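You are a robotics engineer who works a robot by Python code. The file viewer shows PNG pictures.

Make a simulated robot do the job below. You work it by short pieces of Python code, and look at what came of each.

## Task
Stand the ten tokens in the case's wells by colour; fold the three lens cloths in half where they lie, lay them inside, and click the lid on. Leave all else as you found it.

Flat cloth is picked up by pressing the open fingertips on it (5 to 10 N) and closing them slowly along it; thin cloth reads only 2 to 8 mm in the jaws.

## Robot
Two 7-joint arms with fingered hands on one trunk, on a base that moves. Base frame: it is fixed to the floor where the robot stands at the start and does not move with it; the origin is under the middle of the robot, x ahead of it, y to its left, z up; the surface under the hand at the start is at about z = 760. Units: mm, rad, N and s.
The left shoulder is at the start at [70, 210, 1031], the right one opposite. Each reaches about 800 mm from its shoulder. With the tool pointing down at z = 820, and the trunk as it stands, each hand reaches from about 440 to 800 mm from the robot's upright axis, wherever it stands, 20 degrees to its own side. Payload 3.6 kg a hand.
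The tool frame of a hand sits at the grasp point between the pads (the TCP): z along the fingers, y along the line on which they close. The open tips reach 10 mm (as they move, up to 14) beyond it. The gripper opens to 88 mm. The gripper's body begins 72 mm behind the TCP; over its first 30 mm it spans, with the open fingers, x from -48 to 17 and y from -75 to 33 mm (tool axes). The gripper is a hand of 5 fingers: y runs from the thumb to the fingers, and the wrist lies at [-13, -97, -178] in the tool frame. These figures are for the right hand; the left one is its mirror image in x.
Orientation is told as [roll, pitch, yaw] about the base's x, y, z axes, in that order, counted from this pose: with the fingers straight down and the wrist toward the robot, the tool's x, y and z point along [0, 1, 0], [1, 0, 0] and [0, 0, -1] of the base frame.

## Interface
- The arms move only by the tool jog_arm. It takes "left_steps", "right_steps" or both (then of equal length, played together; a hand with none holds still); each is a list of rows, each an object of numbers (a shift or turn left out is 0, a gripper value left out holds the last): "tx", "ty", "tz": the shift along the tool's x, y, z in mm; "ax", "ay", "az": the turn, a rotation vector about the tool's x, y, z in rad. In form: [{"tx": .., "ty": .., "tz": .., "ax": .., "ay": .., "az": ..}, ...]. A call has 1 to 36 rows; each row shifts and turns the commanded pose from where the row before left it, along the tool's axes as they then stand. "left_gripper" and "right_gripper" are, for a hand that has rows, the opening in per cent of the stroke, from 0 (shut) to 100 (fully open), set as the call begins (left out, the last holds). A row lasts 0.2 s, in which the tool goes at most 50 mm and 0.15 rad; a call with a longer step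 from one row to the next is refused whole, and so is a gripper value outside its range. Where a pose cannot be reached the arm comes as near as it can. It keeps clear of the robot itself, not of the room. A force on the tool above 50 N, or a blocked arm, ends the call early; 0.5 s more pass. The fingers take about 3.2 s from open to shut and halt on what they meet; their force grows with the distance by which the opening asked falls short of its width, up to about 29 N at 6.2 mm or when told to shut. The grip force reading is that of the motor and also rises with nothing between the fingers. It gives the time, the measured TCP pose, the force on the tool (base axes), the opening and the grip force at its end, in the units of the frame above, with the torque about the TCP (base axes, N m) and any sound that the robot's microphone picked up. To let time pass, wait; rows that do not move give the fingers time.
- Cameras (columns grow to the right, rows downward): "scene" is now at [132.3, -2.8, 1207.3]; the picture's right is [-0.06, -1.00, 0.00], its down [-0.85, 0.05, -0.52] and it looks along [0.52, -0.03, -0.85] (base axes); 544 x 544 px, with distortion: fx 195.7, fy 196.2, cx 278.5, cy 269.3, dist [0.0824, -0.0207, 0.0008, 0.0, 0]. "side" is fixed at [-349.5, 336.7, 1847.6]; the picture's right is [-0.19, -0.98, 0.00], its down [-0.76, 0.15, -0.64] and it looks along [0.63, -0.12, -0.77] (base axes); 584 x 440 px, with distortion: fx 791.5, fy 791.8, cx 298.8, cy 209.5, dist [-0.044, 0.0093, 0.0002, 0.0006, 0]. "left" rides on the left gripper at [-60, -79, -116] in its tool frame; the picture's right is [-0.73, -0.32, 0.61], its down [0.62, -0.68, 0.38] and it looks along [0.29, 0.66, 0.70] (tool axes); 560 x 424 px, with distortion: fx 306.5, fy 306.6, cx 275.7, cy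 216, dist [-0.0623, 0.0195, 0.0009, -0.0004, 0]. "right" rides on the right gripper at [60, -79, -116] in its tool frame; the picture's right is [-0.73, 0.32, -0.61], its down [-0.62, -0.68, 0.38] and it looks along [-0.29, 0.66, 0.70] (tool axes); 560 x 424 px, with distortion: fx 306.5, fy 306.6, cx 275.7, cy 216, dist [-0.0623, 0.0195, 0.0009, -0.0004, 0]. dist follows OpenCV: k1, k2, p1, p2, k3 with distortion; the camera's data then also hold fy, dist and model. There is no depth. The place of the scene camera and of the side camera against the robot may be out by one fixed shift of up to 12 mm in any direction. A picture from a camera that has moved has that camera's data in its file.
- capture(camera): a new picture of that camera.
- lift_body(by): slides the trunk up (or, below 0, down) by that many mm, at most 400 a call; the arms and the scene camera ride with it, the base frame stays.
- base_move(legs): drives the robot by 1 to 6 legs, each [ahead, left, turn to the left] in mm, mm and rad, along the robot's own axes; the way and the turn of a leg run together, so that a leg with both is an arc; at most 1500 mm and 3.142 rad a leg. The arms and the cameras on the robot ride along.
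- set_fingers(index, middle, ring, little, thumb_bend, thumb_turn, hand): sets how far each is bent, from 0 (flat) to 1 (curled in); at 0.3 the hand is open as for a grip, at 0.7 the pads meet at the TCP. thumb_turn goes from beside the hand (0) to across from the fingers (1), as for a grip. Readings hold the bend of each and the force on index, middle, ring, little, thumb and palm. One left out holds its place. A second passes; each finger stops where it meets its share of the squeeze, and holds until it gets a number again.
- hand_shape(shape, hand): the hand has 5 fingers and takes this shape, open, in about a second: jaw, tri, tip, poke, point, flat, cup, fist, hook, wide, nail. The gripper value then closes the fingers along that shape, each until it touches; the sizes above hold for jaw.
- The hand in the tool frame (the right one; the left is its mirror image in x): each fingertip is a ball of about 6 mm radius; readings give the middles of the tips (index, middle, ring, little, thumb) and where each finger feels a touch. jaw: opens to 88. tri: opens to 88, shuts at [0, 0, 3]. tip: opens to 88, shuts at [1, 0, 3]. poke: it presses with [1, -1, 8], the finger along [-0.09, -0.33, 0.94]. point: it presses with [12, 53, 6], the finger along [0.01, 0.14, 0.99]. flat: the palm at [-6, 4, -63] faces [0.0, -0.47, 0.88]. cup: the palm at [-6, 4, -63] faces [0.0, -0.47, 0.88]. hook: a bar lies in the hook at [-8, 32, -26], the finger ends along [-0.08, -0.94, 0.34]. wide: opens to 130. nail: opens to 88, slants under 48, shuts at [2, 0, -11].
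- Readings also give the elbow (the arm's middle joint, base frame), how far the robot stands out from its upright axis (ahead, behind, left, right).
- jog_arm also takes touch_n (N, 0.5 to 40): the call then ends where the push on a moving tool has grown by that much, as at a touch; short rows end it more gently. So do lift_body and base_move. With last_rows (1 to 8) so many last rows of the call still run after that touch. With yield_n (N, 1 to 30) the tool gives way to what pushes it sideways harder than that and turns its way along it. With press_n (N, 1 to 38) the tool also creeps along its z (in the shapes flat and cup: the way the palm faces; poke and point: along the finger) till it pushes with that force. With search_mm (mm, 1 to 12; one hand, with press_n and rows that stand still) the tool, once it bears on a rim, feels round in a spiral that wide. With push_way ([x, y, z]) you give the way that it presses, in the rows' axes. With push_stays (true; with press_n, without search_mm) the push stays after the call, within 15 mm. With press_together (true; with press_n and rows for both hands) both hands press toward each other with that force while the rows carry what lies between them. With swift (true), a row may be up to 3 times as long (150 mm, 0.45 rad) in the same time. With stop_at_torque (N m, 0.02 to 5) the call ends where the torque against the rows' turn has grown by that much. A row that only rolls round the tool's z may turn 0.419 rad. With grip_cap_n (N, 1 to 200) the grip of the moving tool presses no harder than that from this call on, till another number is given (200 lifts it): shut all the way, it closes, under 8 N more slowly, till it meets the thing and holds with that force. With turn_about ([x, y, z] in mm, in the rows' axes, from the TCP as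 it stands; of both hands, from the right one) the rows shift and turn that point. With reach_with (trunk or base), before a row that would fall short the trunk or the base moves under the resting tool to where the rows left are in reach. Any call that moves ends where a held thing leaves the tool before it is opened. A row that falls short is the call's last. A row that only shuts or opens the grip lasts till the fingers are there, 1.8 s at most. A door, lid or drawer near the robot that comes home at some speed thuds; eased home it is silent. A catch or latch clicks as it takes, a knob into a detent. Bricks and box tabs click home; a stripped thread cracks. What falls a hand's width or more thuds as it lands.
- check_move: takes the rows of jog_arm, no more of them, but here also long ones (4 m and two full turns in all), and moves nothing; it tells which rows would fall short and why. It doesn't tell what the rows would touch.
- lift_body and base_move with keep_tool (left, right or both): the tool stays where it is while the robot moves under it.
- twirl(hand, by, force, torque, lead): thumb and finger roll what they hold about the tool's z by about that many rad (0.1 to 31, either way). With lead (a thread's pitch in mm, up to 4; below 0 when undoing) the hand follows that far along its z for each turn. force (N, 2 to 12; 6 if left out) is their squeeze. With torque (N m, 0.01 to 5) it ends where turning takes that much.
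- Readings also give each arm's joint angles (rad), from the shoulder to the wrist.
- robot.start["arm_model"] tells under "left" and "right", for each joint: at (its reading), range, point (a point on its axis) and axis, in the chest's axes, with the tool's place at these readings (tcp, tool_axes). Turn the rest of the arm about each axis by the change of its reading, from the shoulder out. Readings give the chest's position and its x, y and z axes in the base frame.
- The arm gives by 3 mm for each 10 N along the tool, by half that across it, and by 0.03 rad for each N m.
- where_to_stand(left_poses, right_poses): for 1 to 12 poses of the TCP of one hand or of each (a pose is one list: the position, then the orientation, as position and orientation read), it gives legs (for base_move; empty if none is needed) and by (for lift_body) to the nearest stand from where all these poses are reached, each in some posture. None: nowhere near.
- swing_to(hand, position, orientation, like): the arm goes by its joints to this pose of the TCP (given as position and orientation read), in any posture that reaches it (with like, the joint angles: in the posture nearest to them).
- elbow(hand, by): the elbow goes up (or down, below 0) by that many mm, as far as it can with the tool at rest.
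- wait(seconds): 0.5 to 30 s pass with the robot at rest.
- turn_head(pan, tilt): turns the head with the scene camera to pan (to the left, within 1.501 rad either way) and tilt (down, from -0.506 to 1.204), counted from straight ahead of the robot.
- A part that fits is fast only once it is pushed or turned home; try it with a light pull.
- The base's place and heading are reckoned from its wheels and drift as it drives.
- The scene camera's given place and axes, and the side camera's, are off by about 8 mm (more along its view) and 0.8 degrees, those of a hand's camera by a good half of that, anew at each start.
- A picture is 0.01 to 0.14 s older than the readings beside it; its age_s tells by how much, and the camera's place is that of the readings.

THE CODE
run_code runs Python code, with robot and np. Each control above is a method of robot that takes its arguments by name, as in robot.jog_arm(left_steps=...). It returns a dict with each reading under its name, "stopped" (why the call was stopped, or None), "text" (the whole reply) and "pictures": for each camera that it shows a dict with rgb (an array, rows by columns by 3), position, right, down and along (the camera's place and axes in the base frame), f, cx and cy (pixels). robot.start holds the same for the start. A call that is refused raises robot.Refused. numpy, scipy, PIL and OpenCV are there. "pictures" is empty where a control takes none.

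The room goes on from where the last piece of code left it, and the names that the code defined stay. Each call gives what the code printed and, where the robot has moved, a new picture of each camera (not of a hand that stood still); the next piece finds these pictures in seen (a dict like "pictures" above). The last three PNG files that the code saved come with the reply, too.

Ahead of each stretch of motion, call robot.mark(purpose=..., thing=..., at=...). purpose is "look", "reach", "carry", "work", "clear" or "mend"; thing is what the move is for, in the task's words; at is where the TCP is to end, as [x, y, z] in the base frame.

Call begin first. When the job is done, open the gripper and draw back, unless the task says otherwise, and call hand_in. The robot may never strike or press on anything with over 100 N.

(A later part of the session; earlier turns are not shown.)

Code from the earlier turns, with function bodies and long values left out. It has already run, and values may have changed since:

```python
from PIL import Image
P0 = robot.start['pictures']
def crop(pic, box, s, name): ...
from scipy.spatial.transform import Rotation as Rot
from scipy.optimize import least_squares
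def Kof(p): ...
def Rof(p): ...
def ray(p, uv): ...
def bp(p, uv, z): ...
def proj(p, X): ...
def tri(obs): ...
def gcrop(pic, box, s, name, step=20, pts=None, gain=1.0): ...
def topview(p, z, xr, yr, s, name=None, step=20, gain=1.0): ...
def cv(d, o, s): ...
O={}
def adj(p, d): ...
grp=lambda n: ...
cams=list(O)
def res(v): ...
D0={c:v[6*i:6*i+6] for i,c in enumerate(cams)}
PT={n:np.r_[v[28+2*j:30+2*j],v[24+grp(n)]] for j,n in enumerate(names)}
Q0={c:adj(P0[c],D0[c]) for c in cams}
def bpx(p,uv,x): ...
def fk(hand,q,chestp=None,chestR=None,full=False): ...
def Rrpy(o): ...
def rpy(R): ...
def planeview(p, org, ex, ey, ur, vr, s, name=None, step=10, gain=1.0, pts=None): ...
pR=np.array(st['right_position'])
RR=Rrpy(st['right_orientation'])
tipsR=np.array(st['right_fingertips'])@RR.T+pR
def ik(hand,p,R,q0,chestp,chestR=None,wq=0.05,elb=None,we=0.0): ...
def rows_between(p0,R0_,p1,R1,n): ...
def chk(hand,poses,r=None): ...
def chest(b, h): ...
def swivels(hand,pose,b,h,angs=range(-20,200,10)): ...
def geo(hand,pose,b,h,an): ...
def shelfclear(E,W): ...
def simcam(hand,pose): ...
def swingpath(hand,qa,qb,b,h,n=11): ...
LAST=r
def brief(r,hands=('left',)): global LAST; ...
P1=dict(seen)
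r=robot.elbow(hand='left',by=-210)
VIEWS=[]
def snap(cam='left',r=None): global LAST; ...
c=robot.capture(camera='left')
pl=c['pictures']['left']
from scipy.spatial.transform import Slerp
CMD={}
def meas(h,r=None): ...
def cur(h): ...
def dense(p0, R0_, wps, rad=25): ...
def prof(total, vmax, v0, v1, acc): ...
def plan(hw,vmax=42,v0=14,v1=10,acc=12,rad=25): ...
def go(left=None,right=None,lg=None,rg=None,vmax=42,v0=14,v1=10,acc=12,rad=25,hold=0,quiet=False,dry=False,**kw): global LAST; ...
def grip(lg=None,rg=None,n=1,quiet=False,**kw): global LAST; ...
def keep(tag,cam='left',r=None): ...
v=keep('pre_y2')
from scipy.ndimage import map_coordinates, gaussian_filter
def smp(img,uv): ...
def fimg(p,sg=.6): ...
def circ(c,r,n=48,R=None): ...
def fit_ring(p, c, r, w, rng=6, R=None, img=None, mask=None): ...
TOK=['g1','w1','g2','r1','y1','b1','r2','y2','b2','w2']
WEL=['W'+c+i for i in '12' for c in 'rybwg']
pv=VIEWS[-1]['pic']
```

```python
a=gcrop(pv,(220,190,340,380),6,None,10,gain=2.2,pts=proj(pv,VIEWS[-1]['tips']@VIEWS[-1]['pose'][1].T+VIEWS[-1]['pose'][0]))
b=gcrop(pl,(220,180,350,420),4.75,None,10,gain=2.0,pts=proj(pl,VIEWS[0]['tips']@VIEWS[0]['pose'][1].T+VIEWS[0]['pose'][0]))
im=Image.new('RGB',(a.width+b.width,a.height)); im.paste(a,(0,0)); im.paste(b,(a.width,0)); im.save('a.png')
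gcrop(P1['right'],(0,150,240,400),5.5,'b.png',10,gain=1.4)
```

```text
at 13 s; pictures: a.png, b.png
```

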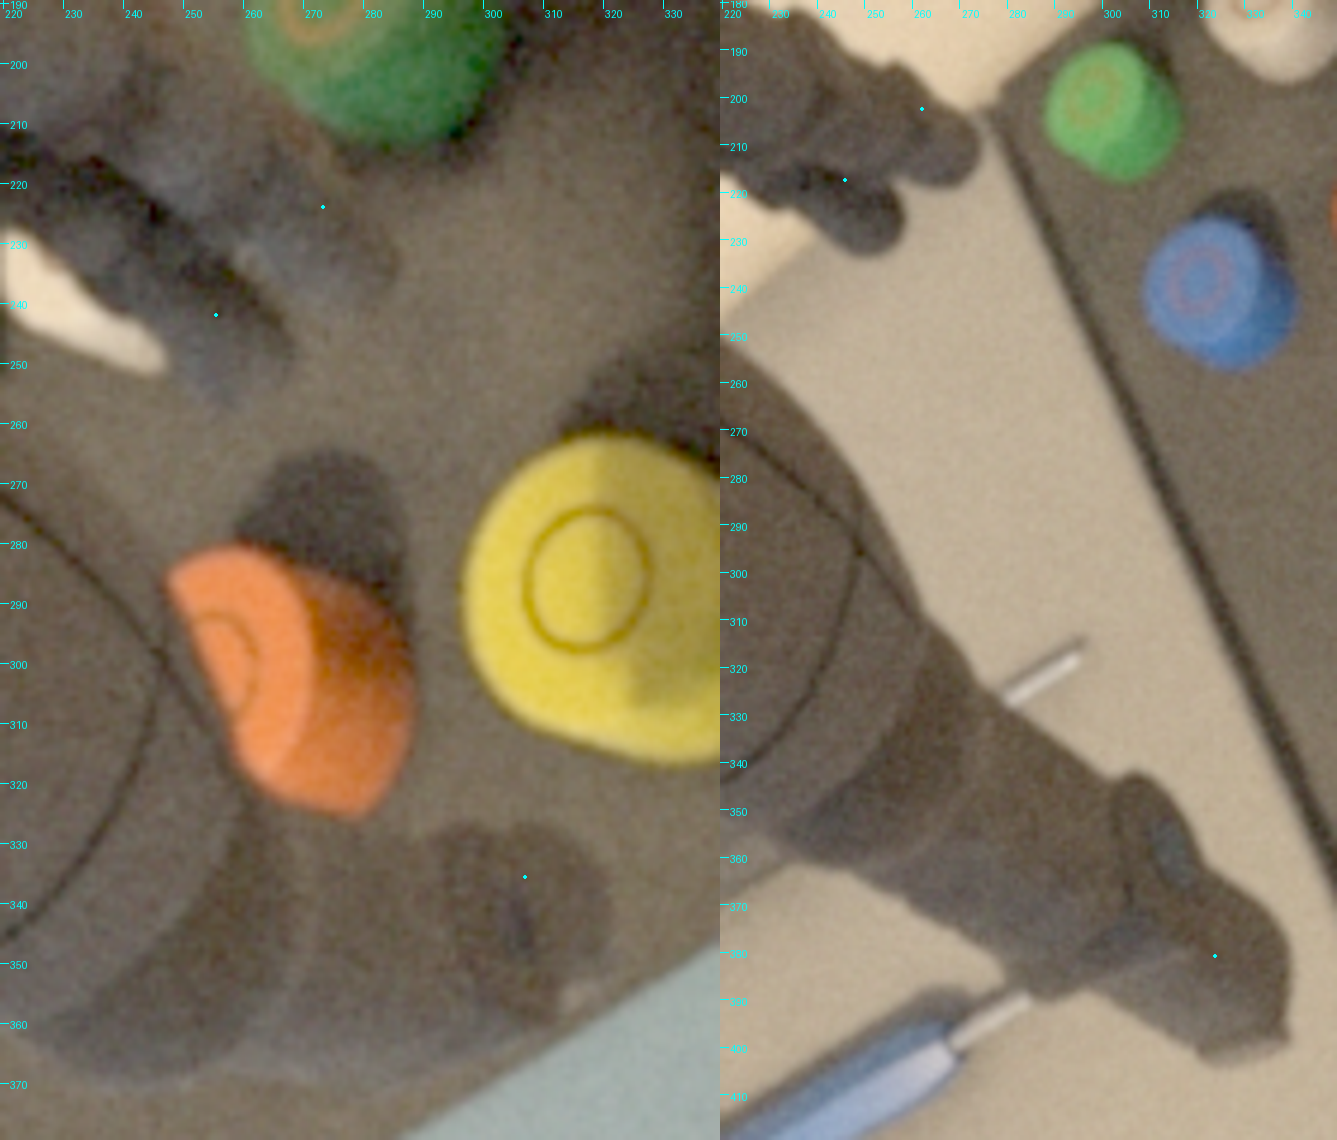

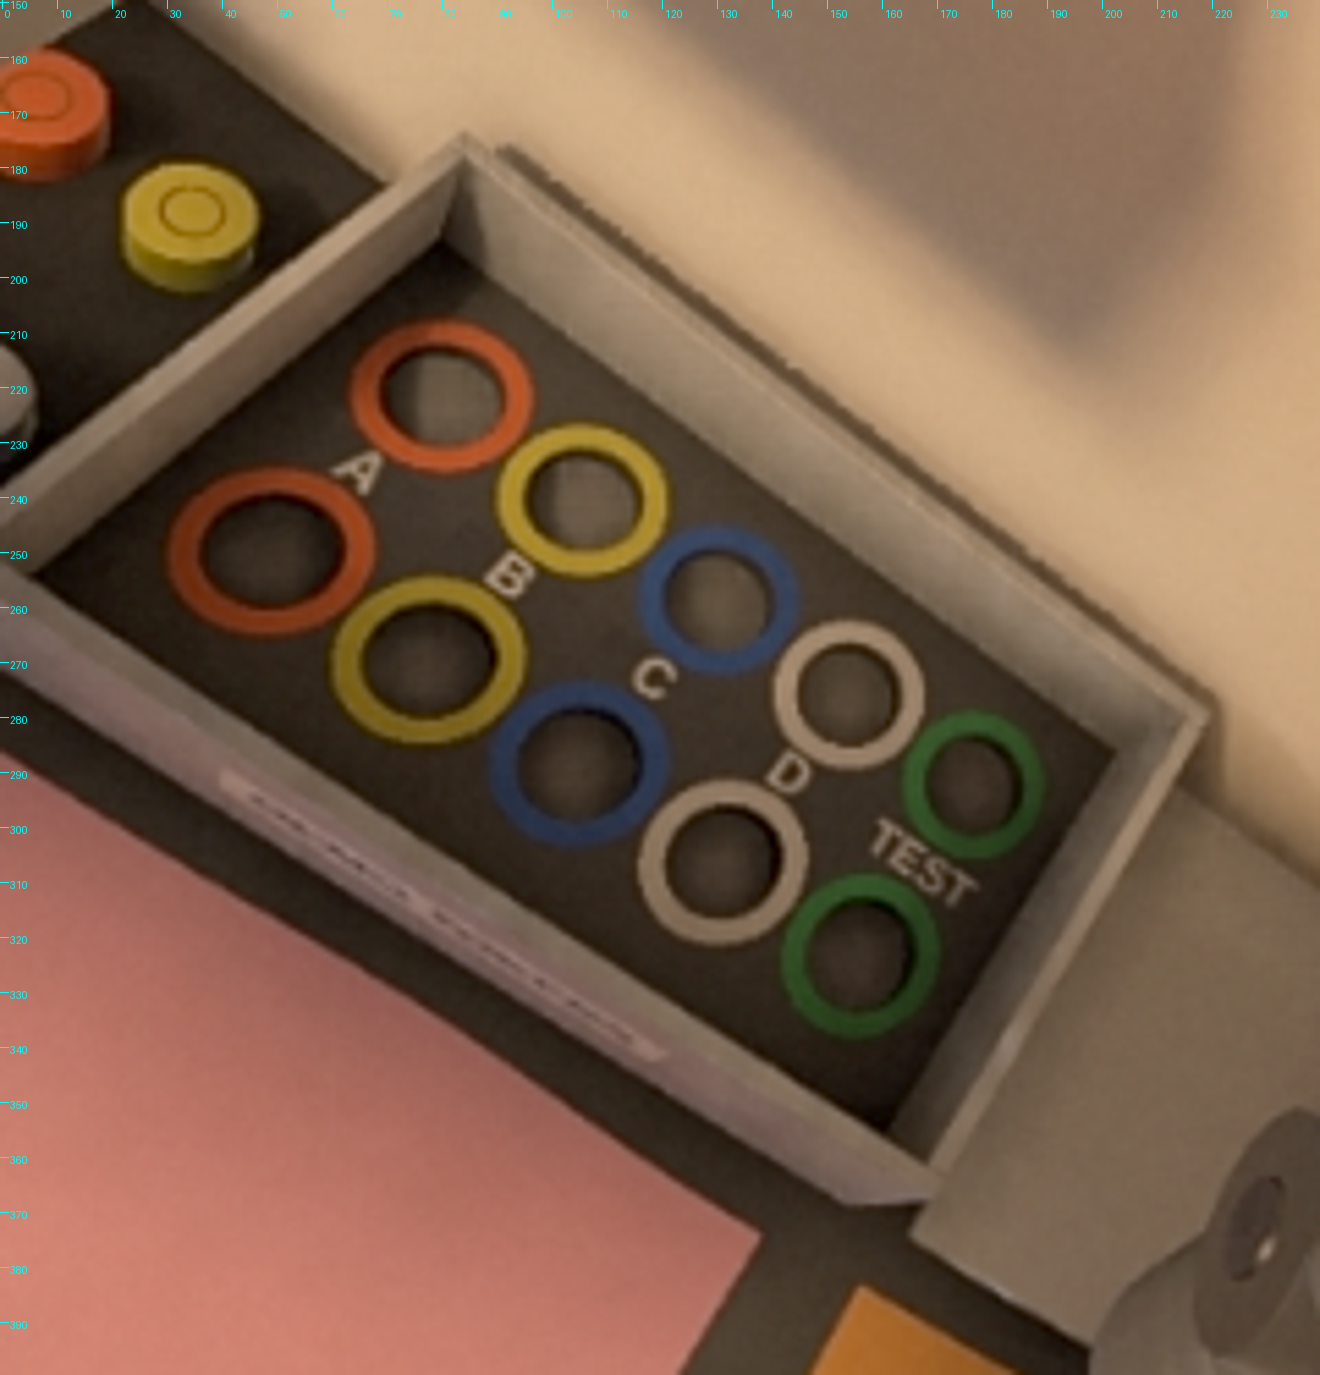

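```python
def adjc(p,d):
    # offset given in the camera's own axes
    q=dict(p); R=Rof(p); q['position']=np.array(p['position'])+R@d[:3]
    q['right'],q['down'],q['along']=(R@Rot.from_rotvec(d[3:]).as_matrix()).T; return q
BV=[]  # dict(cam,pic,obs{name:(uv,sig)},fixed[(X,uv,sig)])
def addview(cam,pic,obs,fixed=(),tag=''):
    BV.append(dict(cam=cam,pic=pic,obs=obs,fixed=list(fixed),tag=tag))
def auto(picq,keys,rng=5,mins=8):
    o={}; img=fimg(picq)
    for k in keys:
        uv,s=fit_ring(picq,PT[k],*((6.7,2.2) if k[0]!='W' else (18.75,4.5)),rng=rng,img=img)
        if s>=mins: o[k]=(uv,.3 if s>15 else .6)
        print(k,(uv-proj(picq,PT[k])).round(1),round(s),end='; ')
    print(); return o
man=lambda c,sg=.7:{k:(np.array(uv),sg if grp(k)<2 else 1.0) for k,uv in O[c].items()}
o=man('left'); o.update(auto(Q0['left'],TOK,2)); addview('left',P0['left'],o,tag='P0')
v=VIEWS[0]; tw=v['tips']@v['pose'][1].T+v['pose'][0]
addview('left',v['pic'],auto(adj(v['pic'],D0['left']),TOK,2),[(tw[0],(264.8,210.2),1.5),(tw[1],(249.4,224.3),1.5),(tw[4],(325.2,386.9),3)],'start')
v=VIEWS[1]; tw=v['tips']@v['pose'][1].T+v['pose'][0]
o=auto(v['pic'],['y2','b2','w2','y1','g2'],5); o['r1']=(np.array([760/2.4-.5,358/2.4-.5]),1.2); o['bFL']=(np.array([574/2.4-.5,976/2.4-.5]),1.); o['cBFL']=(np.array([1333/2.4-.5,435/2.4-.5]),1.5)
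addview('left',v['pic'],o,[(tw[0],(276.5,232),2),(tw[1],(259,248.2),2),(tw[4],(308.7,340.3),3)],'pre_y2')
o=man('right'); o.update(auto(Q0['right'],WEL+['y1'],2))
addview('right',P0['right'],o,[(tipsR[0],(286.2,207.2),1.5),(tipsR[1],(302.8,223.2),1.5),(tipsR[2],(324.5,234.8),1.5),(tipsR[4],(213,408),4)],'P0')
o=auto(adj(P1['right'],D0['right']),WEL+['y1'],4)
for k,uv in cv(dict(cTBL=(463,131),cTBR=(1213,712),cBFR=(852,1207),pFR=(762,1236),oFL=(862,1285)),(0,150),5.5).items(): o[k]=(np.array(uv),1.)
addview('right',P1['right'],o,tag='P1')
addview('scene',P0['scene'],man('scene',.4)); addview('side',P0['side'],man('side',.4))
CAL={c:np.zeros(6) for c in cams}
def bundle(extra=None,verbose=True):
    names=sorted({k for b in BV for k in b['obs']}); nv=len(BV)
    sg={'left':[4]*3+[.005]*3,'right':[4]*3+[.005]*3,'scene':[9]*3+[.01]*3,'side':[9]*3+[.01]*3}
    sv=np.array([.5]*3+[.0012]*3)
    zs=[np.mean([PT[n][2] for n in names if grp(n)==g]) for g in range(4)]
    x0=np.r_[np.ravel([CAL[c] for c in cams]),zs,np.zeros(6*nv),np.ravel([PT[n][:2] for n in names])]
    def un(x):
        XY=x[28+6*nv:].reshape(-1,2); return {n:np.r_[XY[j],x[24+grp(n)]] for j,n in enumerate(names)}
    def res(x,det=False):
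        r=[x[:24]/np.ravel([sg[c] for c in cams]),(x[28:28+6*nv].reshape(-1,6)/sv).ravel()]; P=un(x)
        for i,b in enumerate(BV):
            j=cams.index(b['cam']); q=adjc(b['pic'],x[6*j:6*j+6]+x[28+6*i:34+6*i])
            it=[(P[k],uv,s) for k,(uv,s) in b['obs'].items()]+b['fixed']
            e=np.atleast_2d(proj(q,[a[0] for a in it]))-np.array([a[1] for a in it])
            if det: print(b['cam'],b['tag'],'rms %.2f'%np.sqrt((e[:len(b['obs'])]**2).mean()),'fixed',e[len(b['obs']):].ravel(),'dv',x[28+6*i:31+6*i])
            r.append((e/np.array([a[2] for a in it])[:,None]).ravel())
        if extra: r.append(np.array(extra(P,x[24:28])))
        return np.concatenate(r)
    s=least_squares(res,x0,x_scale='jac',loss='soft_l1',f_scale=1.5)
    for j,c in enumerate(cams): CAL[c]=s.x[6*j:6*j+6]
    PT.update(un(s.x))
    if verbose:
        res(s.x,True); print('cost',round(s.cost,1),len(s.fun),'z',s.x[24:28])
        for c in cams: print(c,CAL[c][:3],np.degrees(CAL[c][3:]).round(2))
        print({n:PT[n][:2].round(1).tolist() for n in names})
def cal(p,cam): return adjc(p,CAL[cam])
bundle()
```

```text
g1 [-0.1  0. ] 7; w1 [0. 0.] 15; g2 [-0.4  0. ] 7; r1 [0.1 0.4] 11; y1 [ 0.1 -0.1] 20; b1 [0.  0.5] 11; r2 [0.1 0.8] 8; y2 [-0.1  0. ] 41; b2 [-0.2  0.1] 18; w2 [ 0.  -0.1] 53; 
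g1 [-0.6  0.1] 7; w1 [-0.5 -0.1] 14; g2 [-0.8  0.4] 9; r1 [-0.4  0.8] 9; y1 [0. 0.] 18; b1 [-0.2  0.6] 10; r2 [0.1 0.9] 15; y2 [-0.6  0.2] 16; b2 [-0.6  0.5] 18; w2 [-0.4  0.2] 53; 
y2 [ 3.1 -3.5] 49; b2 [ 1.1 -1.1] 33; w2 [-0.6  1. ] 74; y1 [1.8 2.5] 12; g2 [ 3.1 -0.2] 21; 
Wr1 [ 0.8 -0.1] 98; Wy1 [ 0.9 -0.4] 138; Wb1 [ 0.6 -0.4] 50; Ww1 [ 0.8 -0.6] 173; Wg1 [ 0.5 -0.5] 39; Wr2 [ 1.6 -0.4] 94; Wy2 [1.5 0.1] 124; Wb2 [ 0.9 -0.4] 47; Ww2 [0.8 0.1] 151; Wg2 [0.6 0. ] 35; y1 [0.  0.6] 53; 
Wr1 [ 0.1 -0.5] 72; Wy1 [ 0.4 -0.6] 100; Wb1 [ 0.5 -0.6] 30; Ww1 [ 0.6 -0.6] 108; Wg1 [ 0.6 -0.8] 19; Wr2 [ 0.9 -0.6] 59; Wy2 [ 0.8 -0.1] 77; Wb2 [ 0.2 -0.4] 26; Ww2 [0.4 0. ] 98; Wg2 [0.2 0. ] 20; y1 [-0.2  0.5] 28; 
left P0 rms 0.24 fixed [] dv [-0.1  0.1 -0.1]
left start rms 0.13 fixed [ 0.1 -0.  -0.4  0.2  0.2 -0.8] dv [ 0.1 -0.2 -0.1]
left pre_y2 rms 0.46 fixed [-0.1 -0.6 -0.2  0.5  1.   1.4] dv [-0.   0.1  0.1]
right P0 rms 0.18 fixed [ 0.5  0.6  0.3 -1.2 -0.3  0.9  1.9 -2.9] dv [-0.1 -0.   0.1]
right P1 rms 0.13 fixed [] dv [ 0.1 -0.   0. ]
scene  rms 0.17 fixed [] dv [ 0.  0. -0.]
side  rms 0.17 fixed [] dv [ 0. -0.  0.]
cost 16.2 298 z [778.4 775.7 822.6 758.9]
left [-2.2 -4.1 -4.2] [ 0.1  0.1 -0.2]
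scene [ 7.6  1.9 -7.3] [0.1 0.1 0.3]
side [ 1.2 -0.4  2.8] [-0.1 -0.1 -0.1]
right [ 2.9 -2.4 12.2] [ 0.   0.1 -0.1]
{'Wb1': [569.3, 67.0], 'Wb2': [511.1, 68.7], 'Wg1': [566.7, -25.4], 'Wg2': [508.4, -23.9], 'Wr1': [571.7, 159.1], 'Wr2': [513.8, 160.7], 'Ww1': [567.9, 20.9], 'Ww2': [509.8, 22.4], 'Wy1': [570.6, 113.3], 'Wy2': [512.4, 114.5], 'b1': [516.3, 421.3], 'b2': [498.2, 283.1], 'bFL': [454.9, 426.6], 'bFR': [445.9, 206.3], 'cBFL': [463.1, 201.0], 'cBFR': [455.4, -61.8], 'cTBL': [614.3, 196.3], 'cTBR': [607.8, -65.5], 'cTFL': [468.5, 201.8], 'cTFR': [458.1, -61.5], 'g1': [579.0, 421.2], 'g2': [572.8, 325.3], 'oFL': [439.7, -74.8], 'pFL': [446.9, 176.8], 'pFR': [439.1, -44.4], 'r1': [574.4, 280.8], 'r2': [501.4, 375.2], 'w1': [571.0, 373.3], 'w2': [503.6, 236.3], 'y1': [572.3, 235.6], 'y2': [483.6, 329.8]}
at 13 s; pictures: none, as the robot has not moved
```

```python
def tokfit(tips):
    P=np.array(tips)[[0,1,4],:2]; A=2*(P[1:]-P[0]); b=(P[1:]**2).sum(1)-(P[0]**2).sum(); c=np.linalg.solve(A,b); return c,np.linalg.norm(P[0]-c)
go(left=[[483.6,329.8,795,0,0,0],[483.6,329.8,776.5,0,0,0]],vmax=14,v1=6,rad=8)
v1=keep('at_y2')
r=grip(lg=0,grip_cap_n=8); print(r['left_fingertips'],tokfit(r['left_fingertips']))
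v2=keep('grip_y2')
ims=[]
for v in (v1,v2):
    q=cal(v['pic'],'left'); ims.append(gcrop(v['pic'],(220,190,360,370),5.4,None,10,gain=1.8,pts=proj(q,np.r_[v['tips'][[0,1,4]]@v['pose'][1].T+v['pose'][0],[PT['y2']]])))
def hcat(ims,name):
    im=Image.new('RGB',(sum(i.width for i in ims),max(i.height for i in ims))); x=0
    for i in ims: im.paste(i,(x,0)); x+=i.width
    im.save(name)
hcat(ims,'a.png')
```

```text
t 13.8 stopped=None
 left p [482.9, 329.6, 777.8] o [-0.002, 0.002, -0.004] F [1.0, 0.5, 0.0] T [-0.07, 0.12, -0.05] w 48.2 gf 0.0 ff [0.0, 0.1, 0.0, 0.0, 0.1, 0.0]
   q [-0.026, 0.471, -0.031, 1.66, 0.422, -0.965, 0.08] elb [92.0, 349.0, 972.0]
  left joints allow a turn about the tool's z of: [1.92, -1.396]
t 15.8 stopped=None
 left p [483.0, 329.4, 777.8] o [-0.002, 0.002, -0.002] F [1.0, 0.5, 0.5] T [-0.05, 0.08, -0.07] w 20.2 gf 5.4 ff [2.9, 2.9, 0.0, 0.0, 5.3, 0.0]
   q [-0.024, 0.471, -0.031, 1.66, 0.422, -0.967, 0.08] elb [92.0, 348.0, 972.0]
  left joints allow a turn about the tool's z of: [1.92, -1.396]
[[-7.9, 16.1, 3.7], [7.6, 15.1, 3.7], [20.5, -6.6, -50.6], [29.5, -6.0, -55.5], [-0.1, -20.3, 2.5]] (array([-1.3, -1.5]), np.float64(18.82383927992306))
at 16 s; pictures: scene, left, side, a.png
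```

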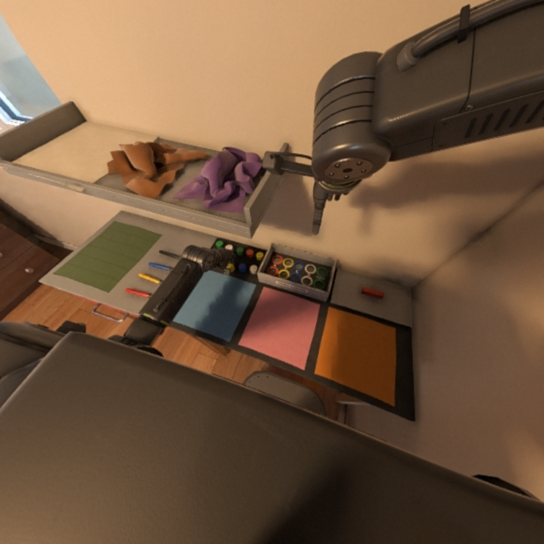

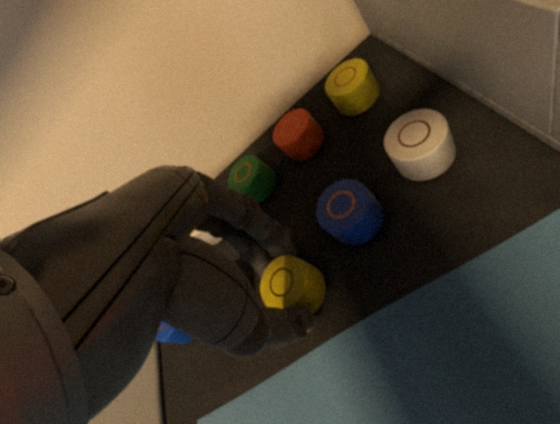

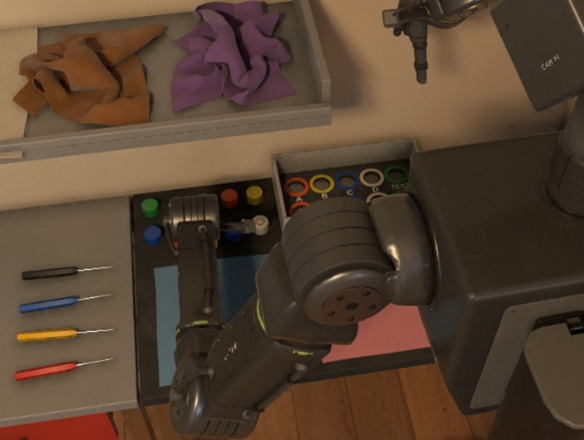

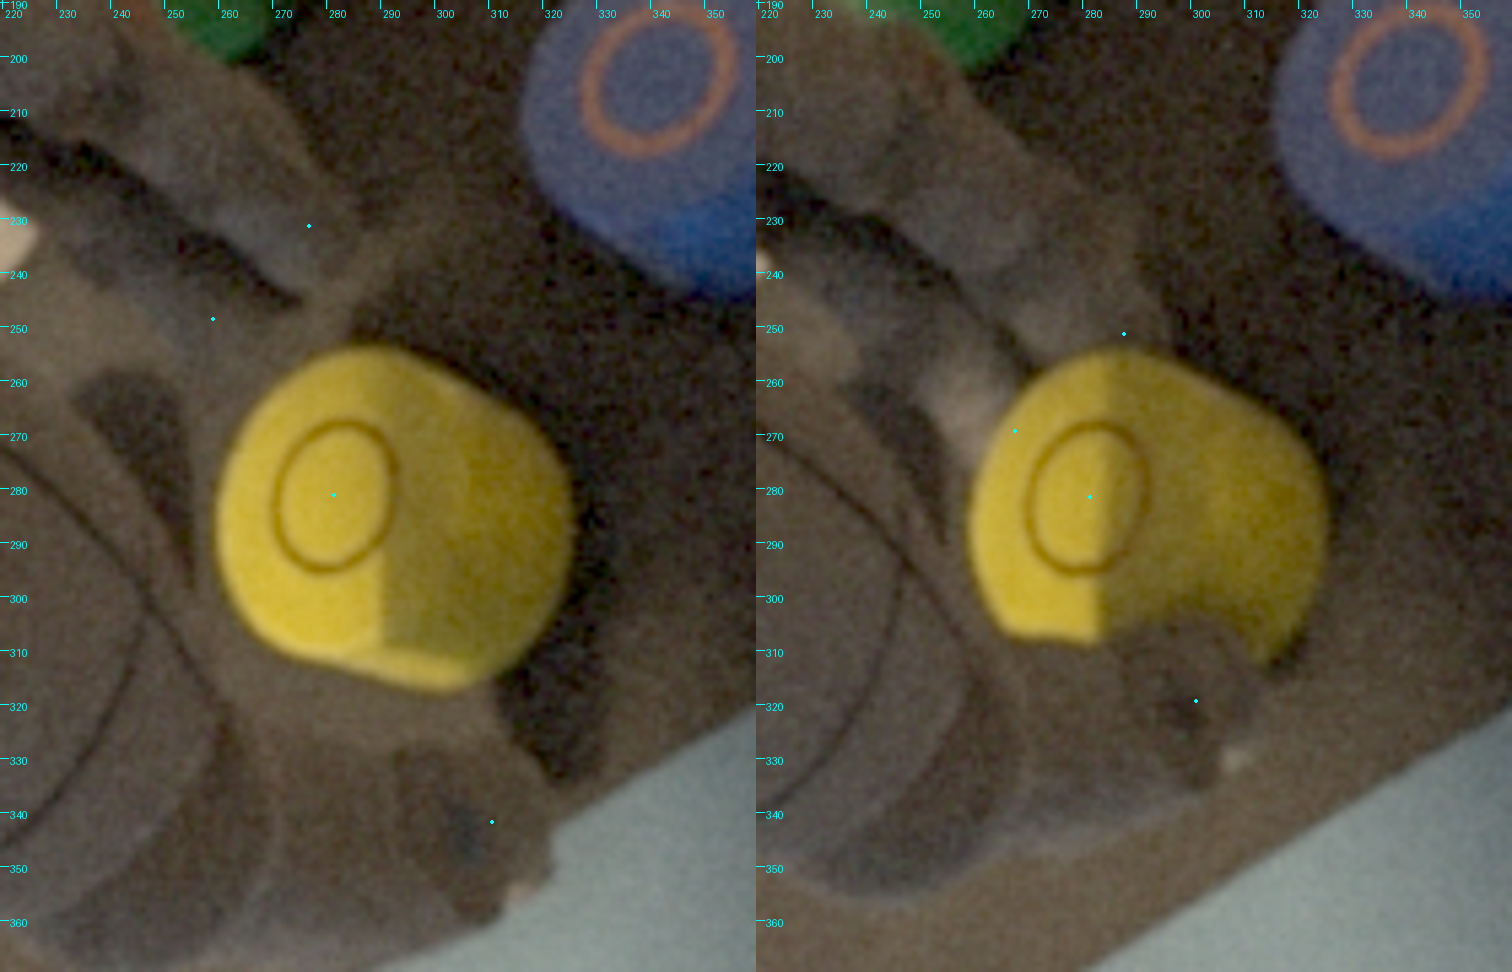

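```python
def inhand(v,guess):
    # token top centre in the tool frame, from its ring mark (height taken from the guess)
    q=cal(v['pic'],'left'); p,R=v['pose']; X=p+R@guess
    uv,s=fit_ring(q,X,6.7,2.2,rng=6); X2=bp(q,uv,X[2]); return R.T@(X2-p),round(s)
p,R=v2['pose']; H=R.T@(PT['y2']-p); print('in hand',H,inhand(v2,H))
for v in (v1,):
    addview('left',v['pic'],auto(cal(v['pic'],'left'),['y2','b2','w2','y1','g2'],3),tag=v['tag'])
W=PT['Wy2']
robot.mark(purpose='carry', thing='yellow token', at=[float(W[0]),float(W[1]),784.])
go(left=[[483.6,329.8,812],[494,258,860],[W[0],W[1],860],[W[0],W[1],803]],rad=[20,35,28],v1=8)
v=keep('over_Wy2'); print('in hand',inhand(v,H))
q=cal(v['pic'],'left')
o=auto(q,WEL,5)
gcrop(v['pic'],(0,0,560,424),2.6,'a.png',gain=1.5,pts=proj(q,[PT[k] for k in WEL]))
```

```text
in hand [ 0.4  0.6 -0.6] (array([ 0.7,  0.7, -0.6]), 34)
y2 [-0.1  0. ] 39; b2 [-0.1  0.4] 39; w2 [-0.4  0.9] 60; y1 [-0.1  0.4] 20; g2 [0. 0.] 19; 
t 18.6 stopped=None
 left p [512.1, 113.5, 803.2] o [-0.002, 0.002, -0.004] F [0.3, 0.4, 0.3] T [-0.06, 0.05, -0.04] w 20.2 gf 8.6 ff [3.7, 3.9, 0.1, 0.0, 7.5, 0.0]
   q [0.199, 0.211, -0.485, 1.689, -0.037, -1.199, 0.536] elb [155.0, 261.0, 954.0]
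  left joints allow a turn about the tool's z of: [2.443, -0.524]
in hand (array([ 0.4,  0.7, -0.6]), 33)
Wr1 [-0.6  0.6] 6; Wy1 [0.2 0.5] 24; Wb1 [-0.9  1.4] 26; Ww1 [-0.8  1.6] 87; Wg1 [-1.2  1.9] 25; Wr2 [-0.6  0.5] 8; Wy2 [0.  1.8] 15; Wb2 [-1.5  1.9] 33; Ww2 [-1.1  2.5] 110; Wg2 [-1.5  2.5] 15;
at 19 s; pictures: scene, left, side, a.png
```

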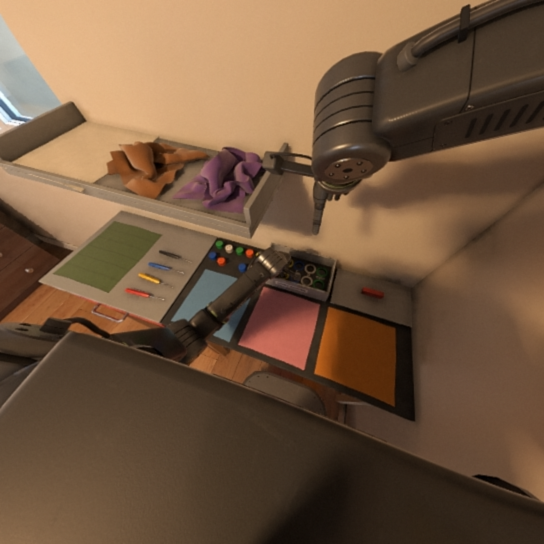

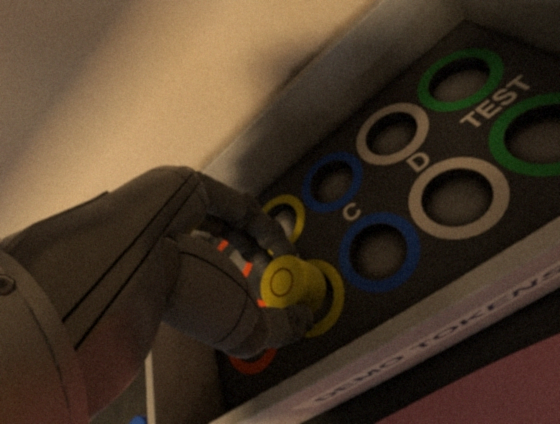

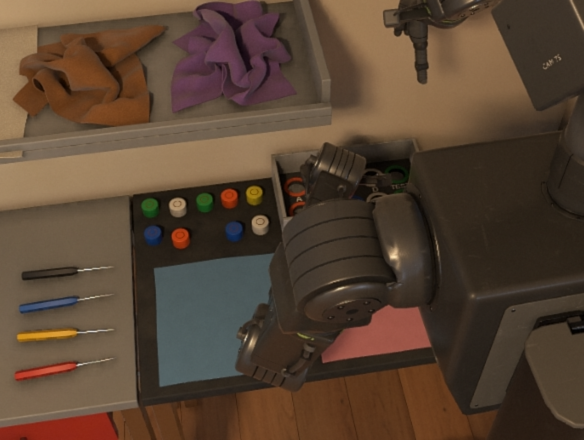

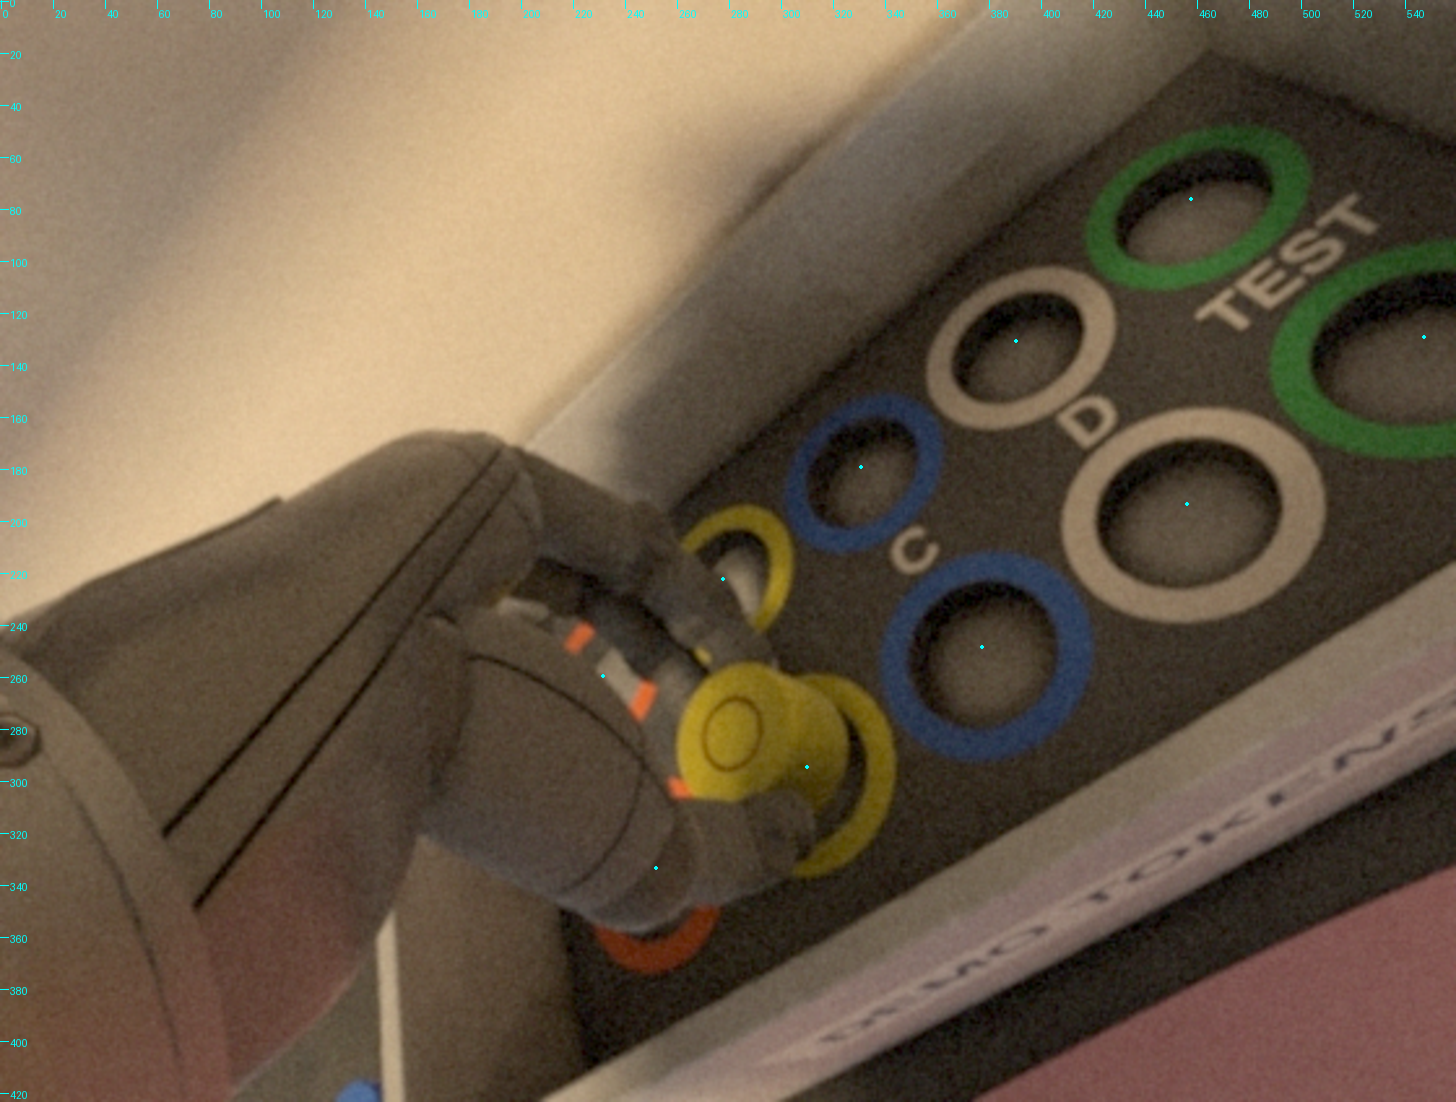

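```python
oo={k:o[k] for k in ['Wy1','Wb1','Ww1','Wg1','Wb2','Ww2']}
addview('left',v['pic'],oo,tag=v['tag']); bundle()
q=cal(v['pic'],'left')
print({k:(bp(q,o[k][0],PT[k][2])-PT[k]).round(2).tolist() for k in o})
p,R=v2['pose']; H=R.T@(PT['y2']-p); print(H, inhand(v,H))
print(CMD['left'][0]-meas('left')[0])
```

```text
left P0 rms 0.23 fixed [] dv [-0.1  0.1 -0.1]
left start rms 0.14 fixed [ 0.2  0.5 -0.3  0.6 -0.5 -1.4] dv [ 0.1 -0.1 -0.1]
left pre_y2 rms 0.46 fixed [ 0.  -0.3 -0.   0.6  0.8  1. ] dv [-0.1  0.2  0.3]
right P0 rms 0.23 fixed [ 0.7  0.6  0.5 -1.2 -0.1  0.8  2.8 -3.5] dv [-0.1 -0.   0. ]
right P1 rms 0.13 fixed [] dv [0.1 0.  0.1]
scene  rms 0.17 fixed [] dv [ 0.  0. -0.]
side  rms 0.17 fixed [] dv [ 0. -0.  0.]
left at_y2 rms 0.07 fixed [] dv [-0.1  0.  -0.1]
left over_Wy2 rms 0.13 fixed [] dv [ 0.1 -0.2 -0.1]
cost 20.4 332 z [779.1 776.1 823.1 759.8]
left [-2.  -4.8 -5.3] [-0.1  0.1 -0.3]
scene [ 8.2  1.8 -7. ] [0.1 0.1 0.3]
side [ 2.7 -0.5  3.9] [-0.1 -0.1 -0.1]
right [ 2.7 -2.5 11.8] [-0.   0.1 -0. ]
{'Wb1': [569.0, 67.3], 'Wb2': [510.7, 69.1], 'Wg1': [566.4, -25.2], 'Wg2': [507.9, -23.6], 'Wr1': [571.4, 159.2], 'Wr2': [513.5, 160.9], 'Ww1': [567.5, 21.1], 'Ww2': [509.1, 22.7], 'Wy1': [570.3, 113.2], 'Wy2': [512.1, 114.7], 'b1': [515.7, 421.1], 'b2': [497.8, 282.8], 'bFL': [454.2, 426.3], 'bFR': [445.4, 206.2], 'cBFL': [462.7, 200.8], 'cBFR': [454.9, -61.4], 'cTBL': [613.9, 196.2], 'cTBR': [607.1, -65.2], 'cTFL': [468.2, 201.7], 'cTFR': [457.8, -61.2], 'g1': [578.4, 421.0], 'g2': [572.3, 325.1], 'oFL': [439.2, -74.4], 'pFL': [446.4, 176.7], 'pFR': [438.5, -43.9], 'r1': [573.9, 280.6], 'r2': [500.9, 374.9], 'w1': [570.5, 373.1], 'w2': [503.2, 236.0], 'y1': [571.8, 235.5], 'y2': [483.2, 329.5]}
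{'Wy1': [-0.27, -0.09, 0.0], 'Wb1': [-0.15, 0.29, 0.0], 'Ww1': [-0.2, 0.27, 0.0], 'Wg1': [-0.13, 0.31, 0.0], 'Wy2': [-0.84, -0.05, 0.0], 'Wb2': [-0.16, 0.29, 0.0], 'Ww2': [-0.22, 0.28, 0.0], 'Wg2': [-0.15, 0.15, 0.0]}
[ 0.1  0.2 -1.3] (array([-0.1,  0.3, -1.3]), 33)
[ 0.3  1.  -0.2]
at 19 s; pictures: none, as the robot has not moved
```

```python
go(left=[[511.9,115.9,798],[511.9,115.9,786.6]],vmax=5,v0=5,v1=3,rad=2,touch_n=3)
v=keep('in_Wy2'); print('in hand',inhand(v,H))
gcrop(v['pic'],(200,150,440,380),5,'a.png',gain=1.8)
```

```text
t 19.8 stopped=None
 left p [511.2, 115.2, 787.9] o [-0.002, 0.002, -0.004] F [0.0, 1.0, 3.1] T [-0.12, 0.1, -0.07] w 20.5 gf 8.5 ff [4.1, 4.0, 0.0, 0.0, 10.4, 0.0]
   q [0.188, 0.209, -0.487, 1.648, -0.044, -1.147, 0.541] elb [152.0, 261.0, 953.0]
  left joints allow a turn about the tool's z of: [2.269, -0.698]
in hand (array([-0. ,  0.4, -1.3]), 30)
at 20 s; pictures: scene, left, side, a.png
```

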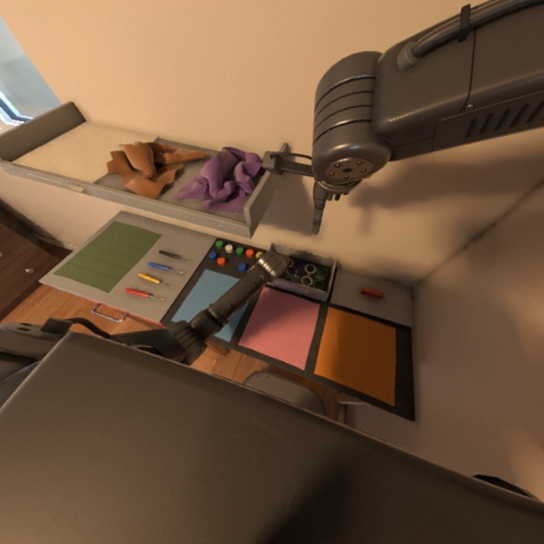

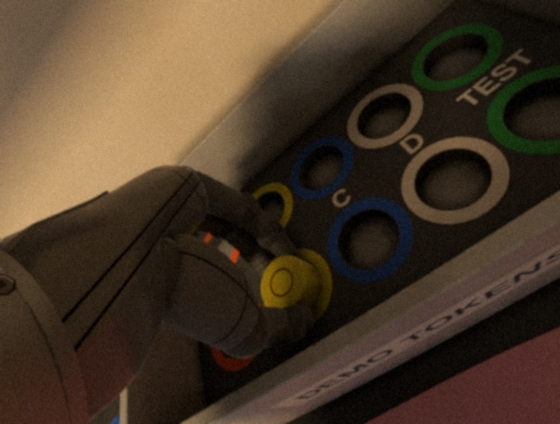

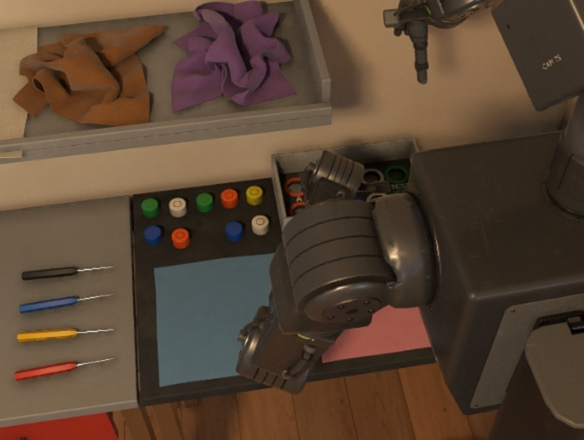

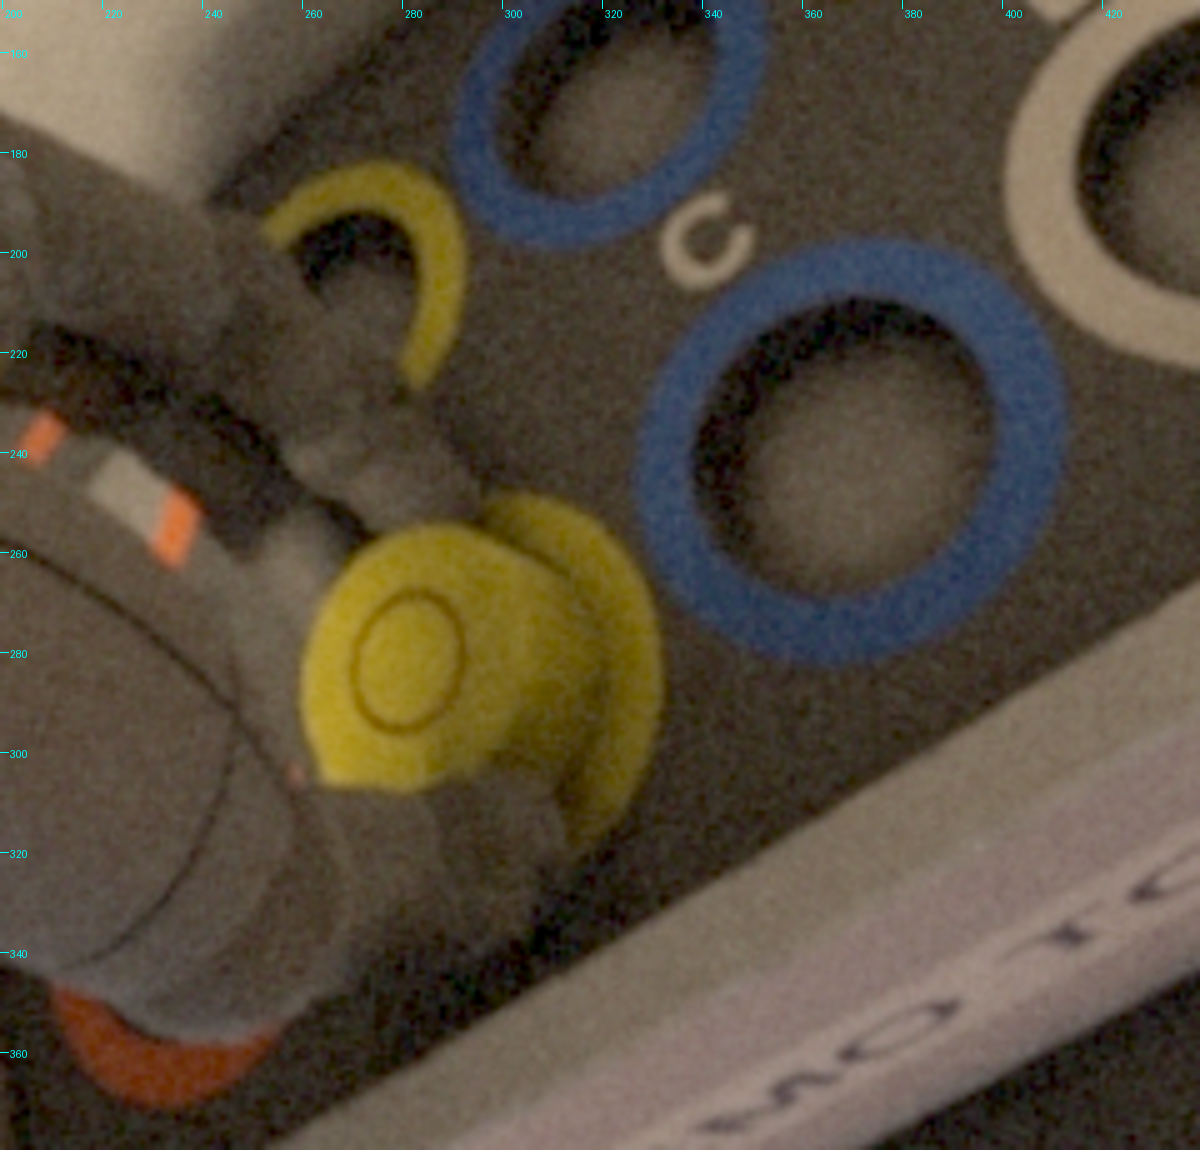

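```python
robot.mark(purpose='clear', thing='yellow token', at=[512.,115.,860.])
r=grip(lg=36); print(r['left_fingertips'])
v=keep('rel_Wy2'); q=cal(v['pic'],'left')
X=np.r_[PT['Wy2'][:2],785]; uv,s=fit_ring(q,X,6.7,2.2,rng=8); print(s,[bp(q,uv,z) for z in (783,785,787)])
gcrop(v['pic'],(160,130,400,380),5,'a.png',gain=2.0)
qr=cal(P0['right'],'right')
def bptool(q,uv,pose,x):
    o,d=ray(q,uv); p,R=pose; o=R.T@(o-p); d=R.T@d; return o+d*(x-o[0])/d[0]
for x in (11,13,15,17): print(x,bptool(qr,(312.2,183.8),(pR,RR),x),bptool(qr,(290.2,192.8),(pR,RR),x))
planeview(qr,pR+RR[:,0]*7,RR[:,1],RR[:,2],(-20,80),(-90,20),8,'b.png',gain=1.8,pts=[(49,2.2,6)])
gcrop(P0['right'],(260,130,400,260),8,'c.png',10,gain=1.8)
```

```text
t 21.4 stopped=None
 left p [510.9, 114.9, 787.9] o [-0.002, 0.0, -0.004] F [-0.7, 0.7, 3.2] T [-0.11, 0.09, -0.07] w 32.4 gf 7.7 ff [0.1, 0.4, 0.0, 0.1, 2.5, 0.0]
   q [0.188, 0.209, -0.487, 1.646, -0.045, -1.147, 0.543] elb [152.0, 260.0, 953.0]
  left joints allow a turn about the tool's z of: [2.269, -0.698]
[[-6.9, 21.9, 2.8], [6.6, 20.3, 3.0], [21.0, -7.0, -49.9], [29.7, -6.8, -54.7], [-0.4, -24.2, 3.8]]
36.02629316090784 [array([514.2, 117.8, 783. ]), array([512.9, 116.8, 785. ]), array([511.6, 115.8, 787. ])]
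11 [ 11.   42.5 -26.8] [11.  49.  -7.7]
13 [ 13.   37.6 -30.5] [ 13.   43.8 -12.3]
15 [ 15.   32.6 -34.3] [ 15.   38.6 -16.8]
17 [ 17.   27.7 -38. ] [ 17.   33.3 -21.4]
at 21 s; pictures: scene, left, side, a.png, b.png, c.png
```

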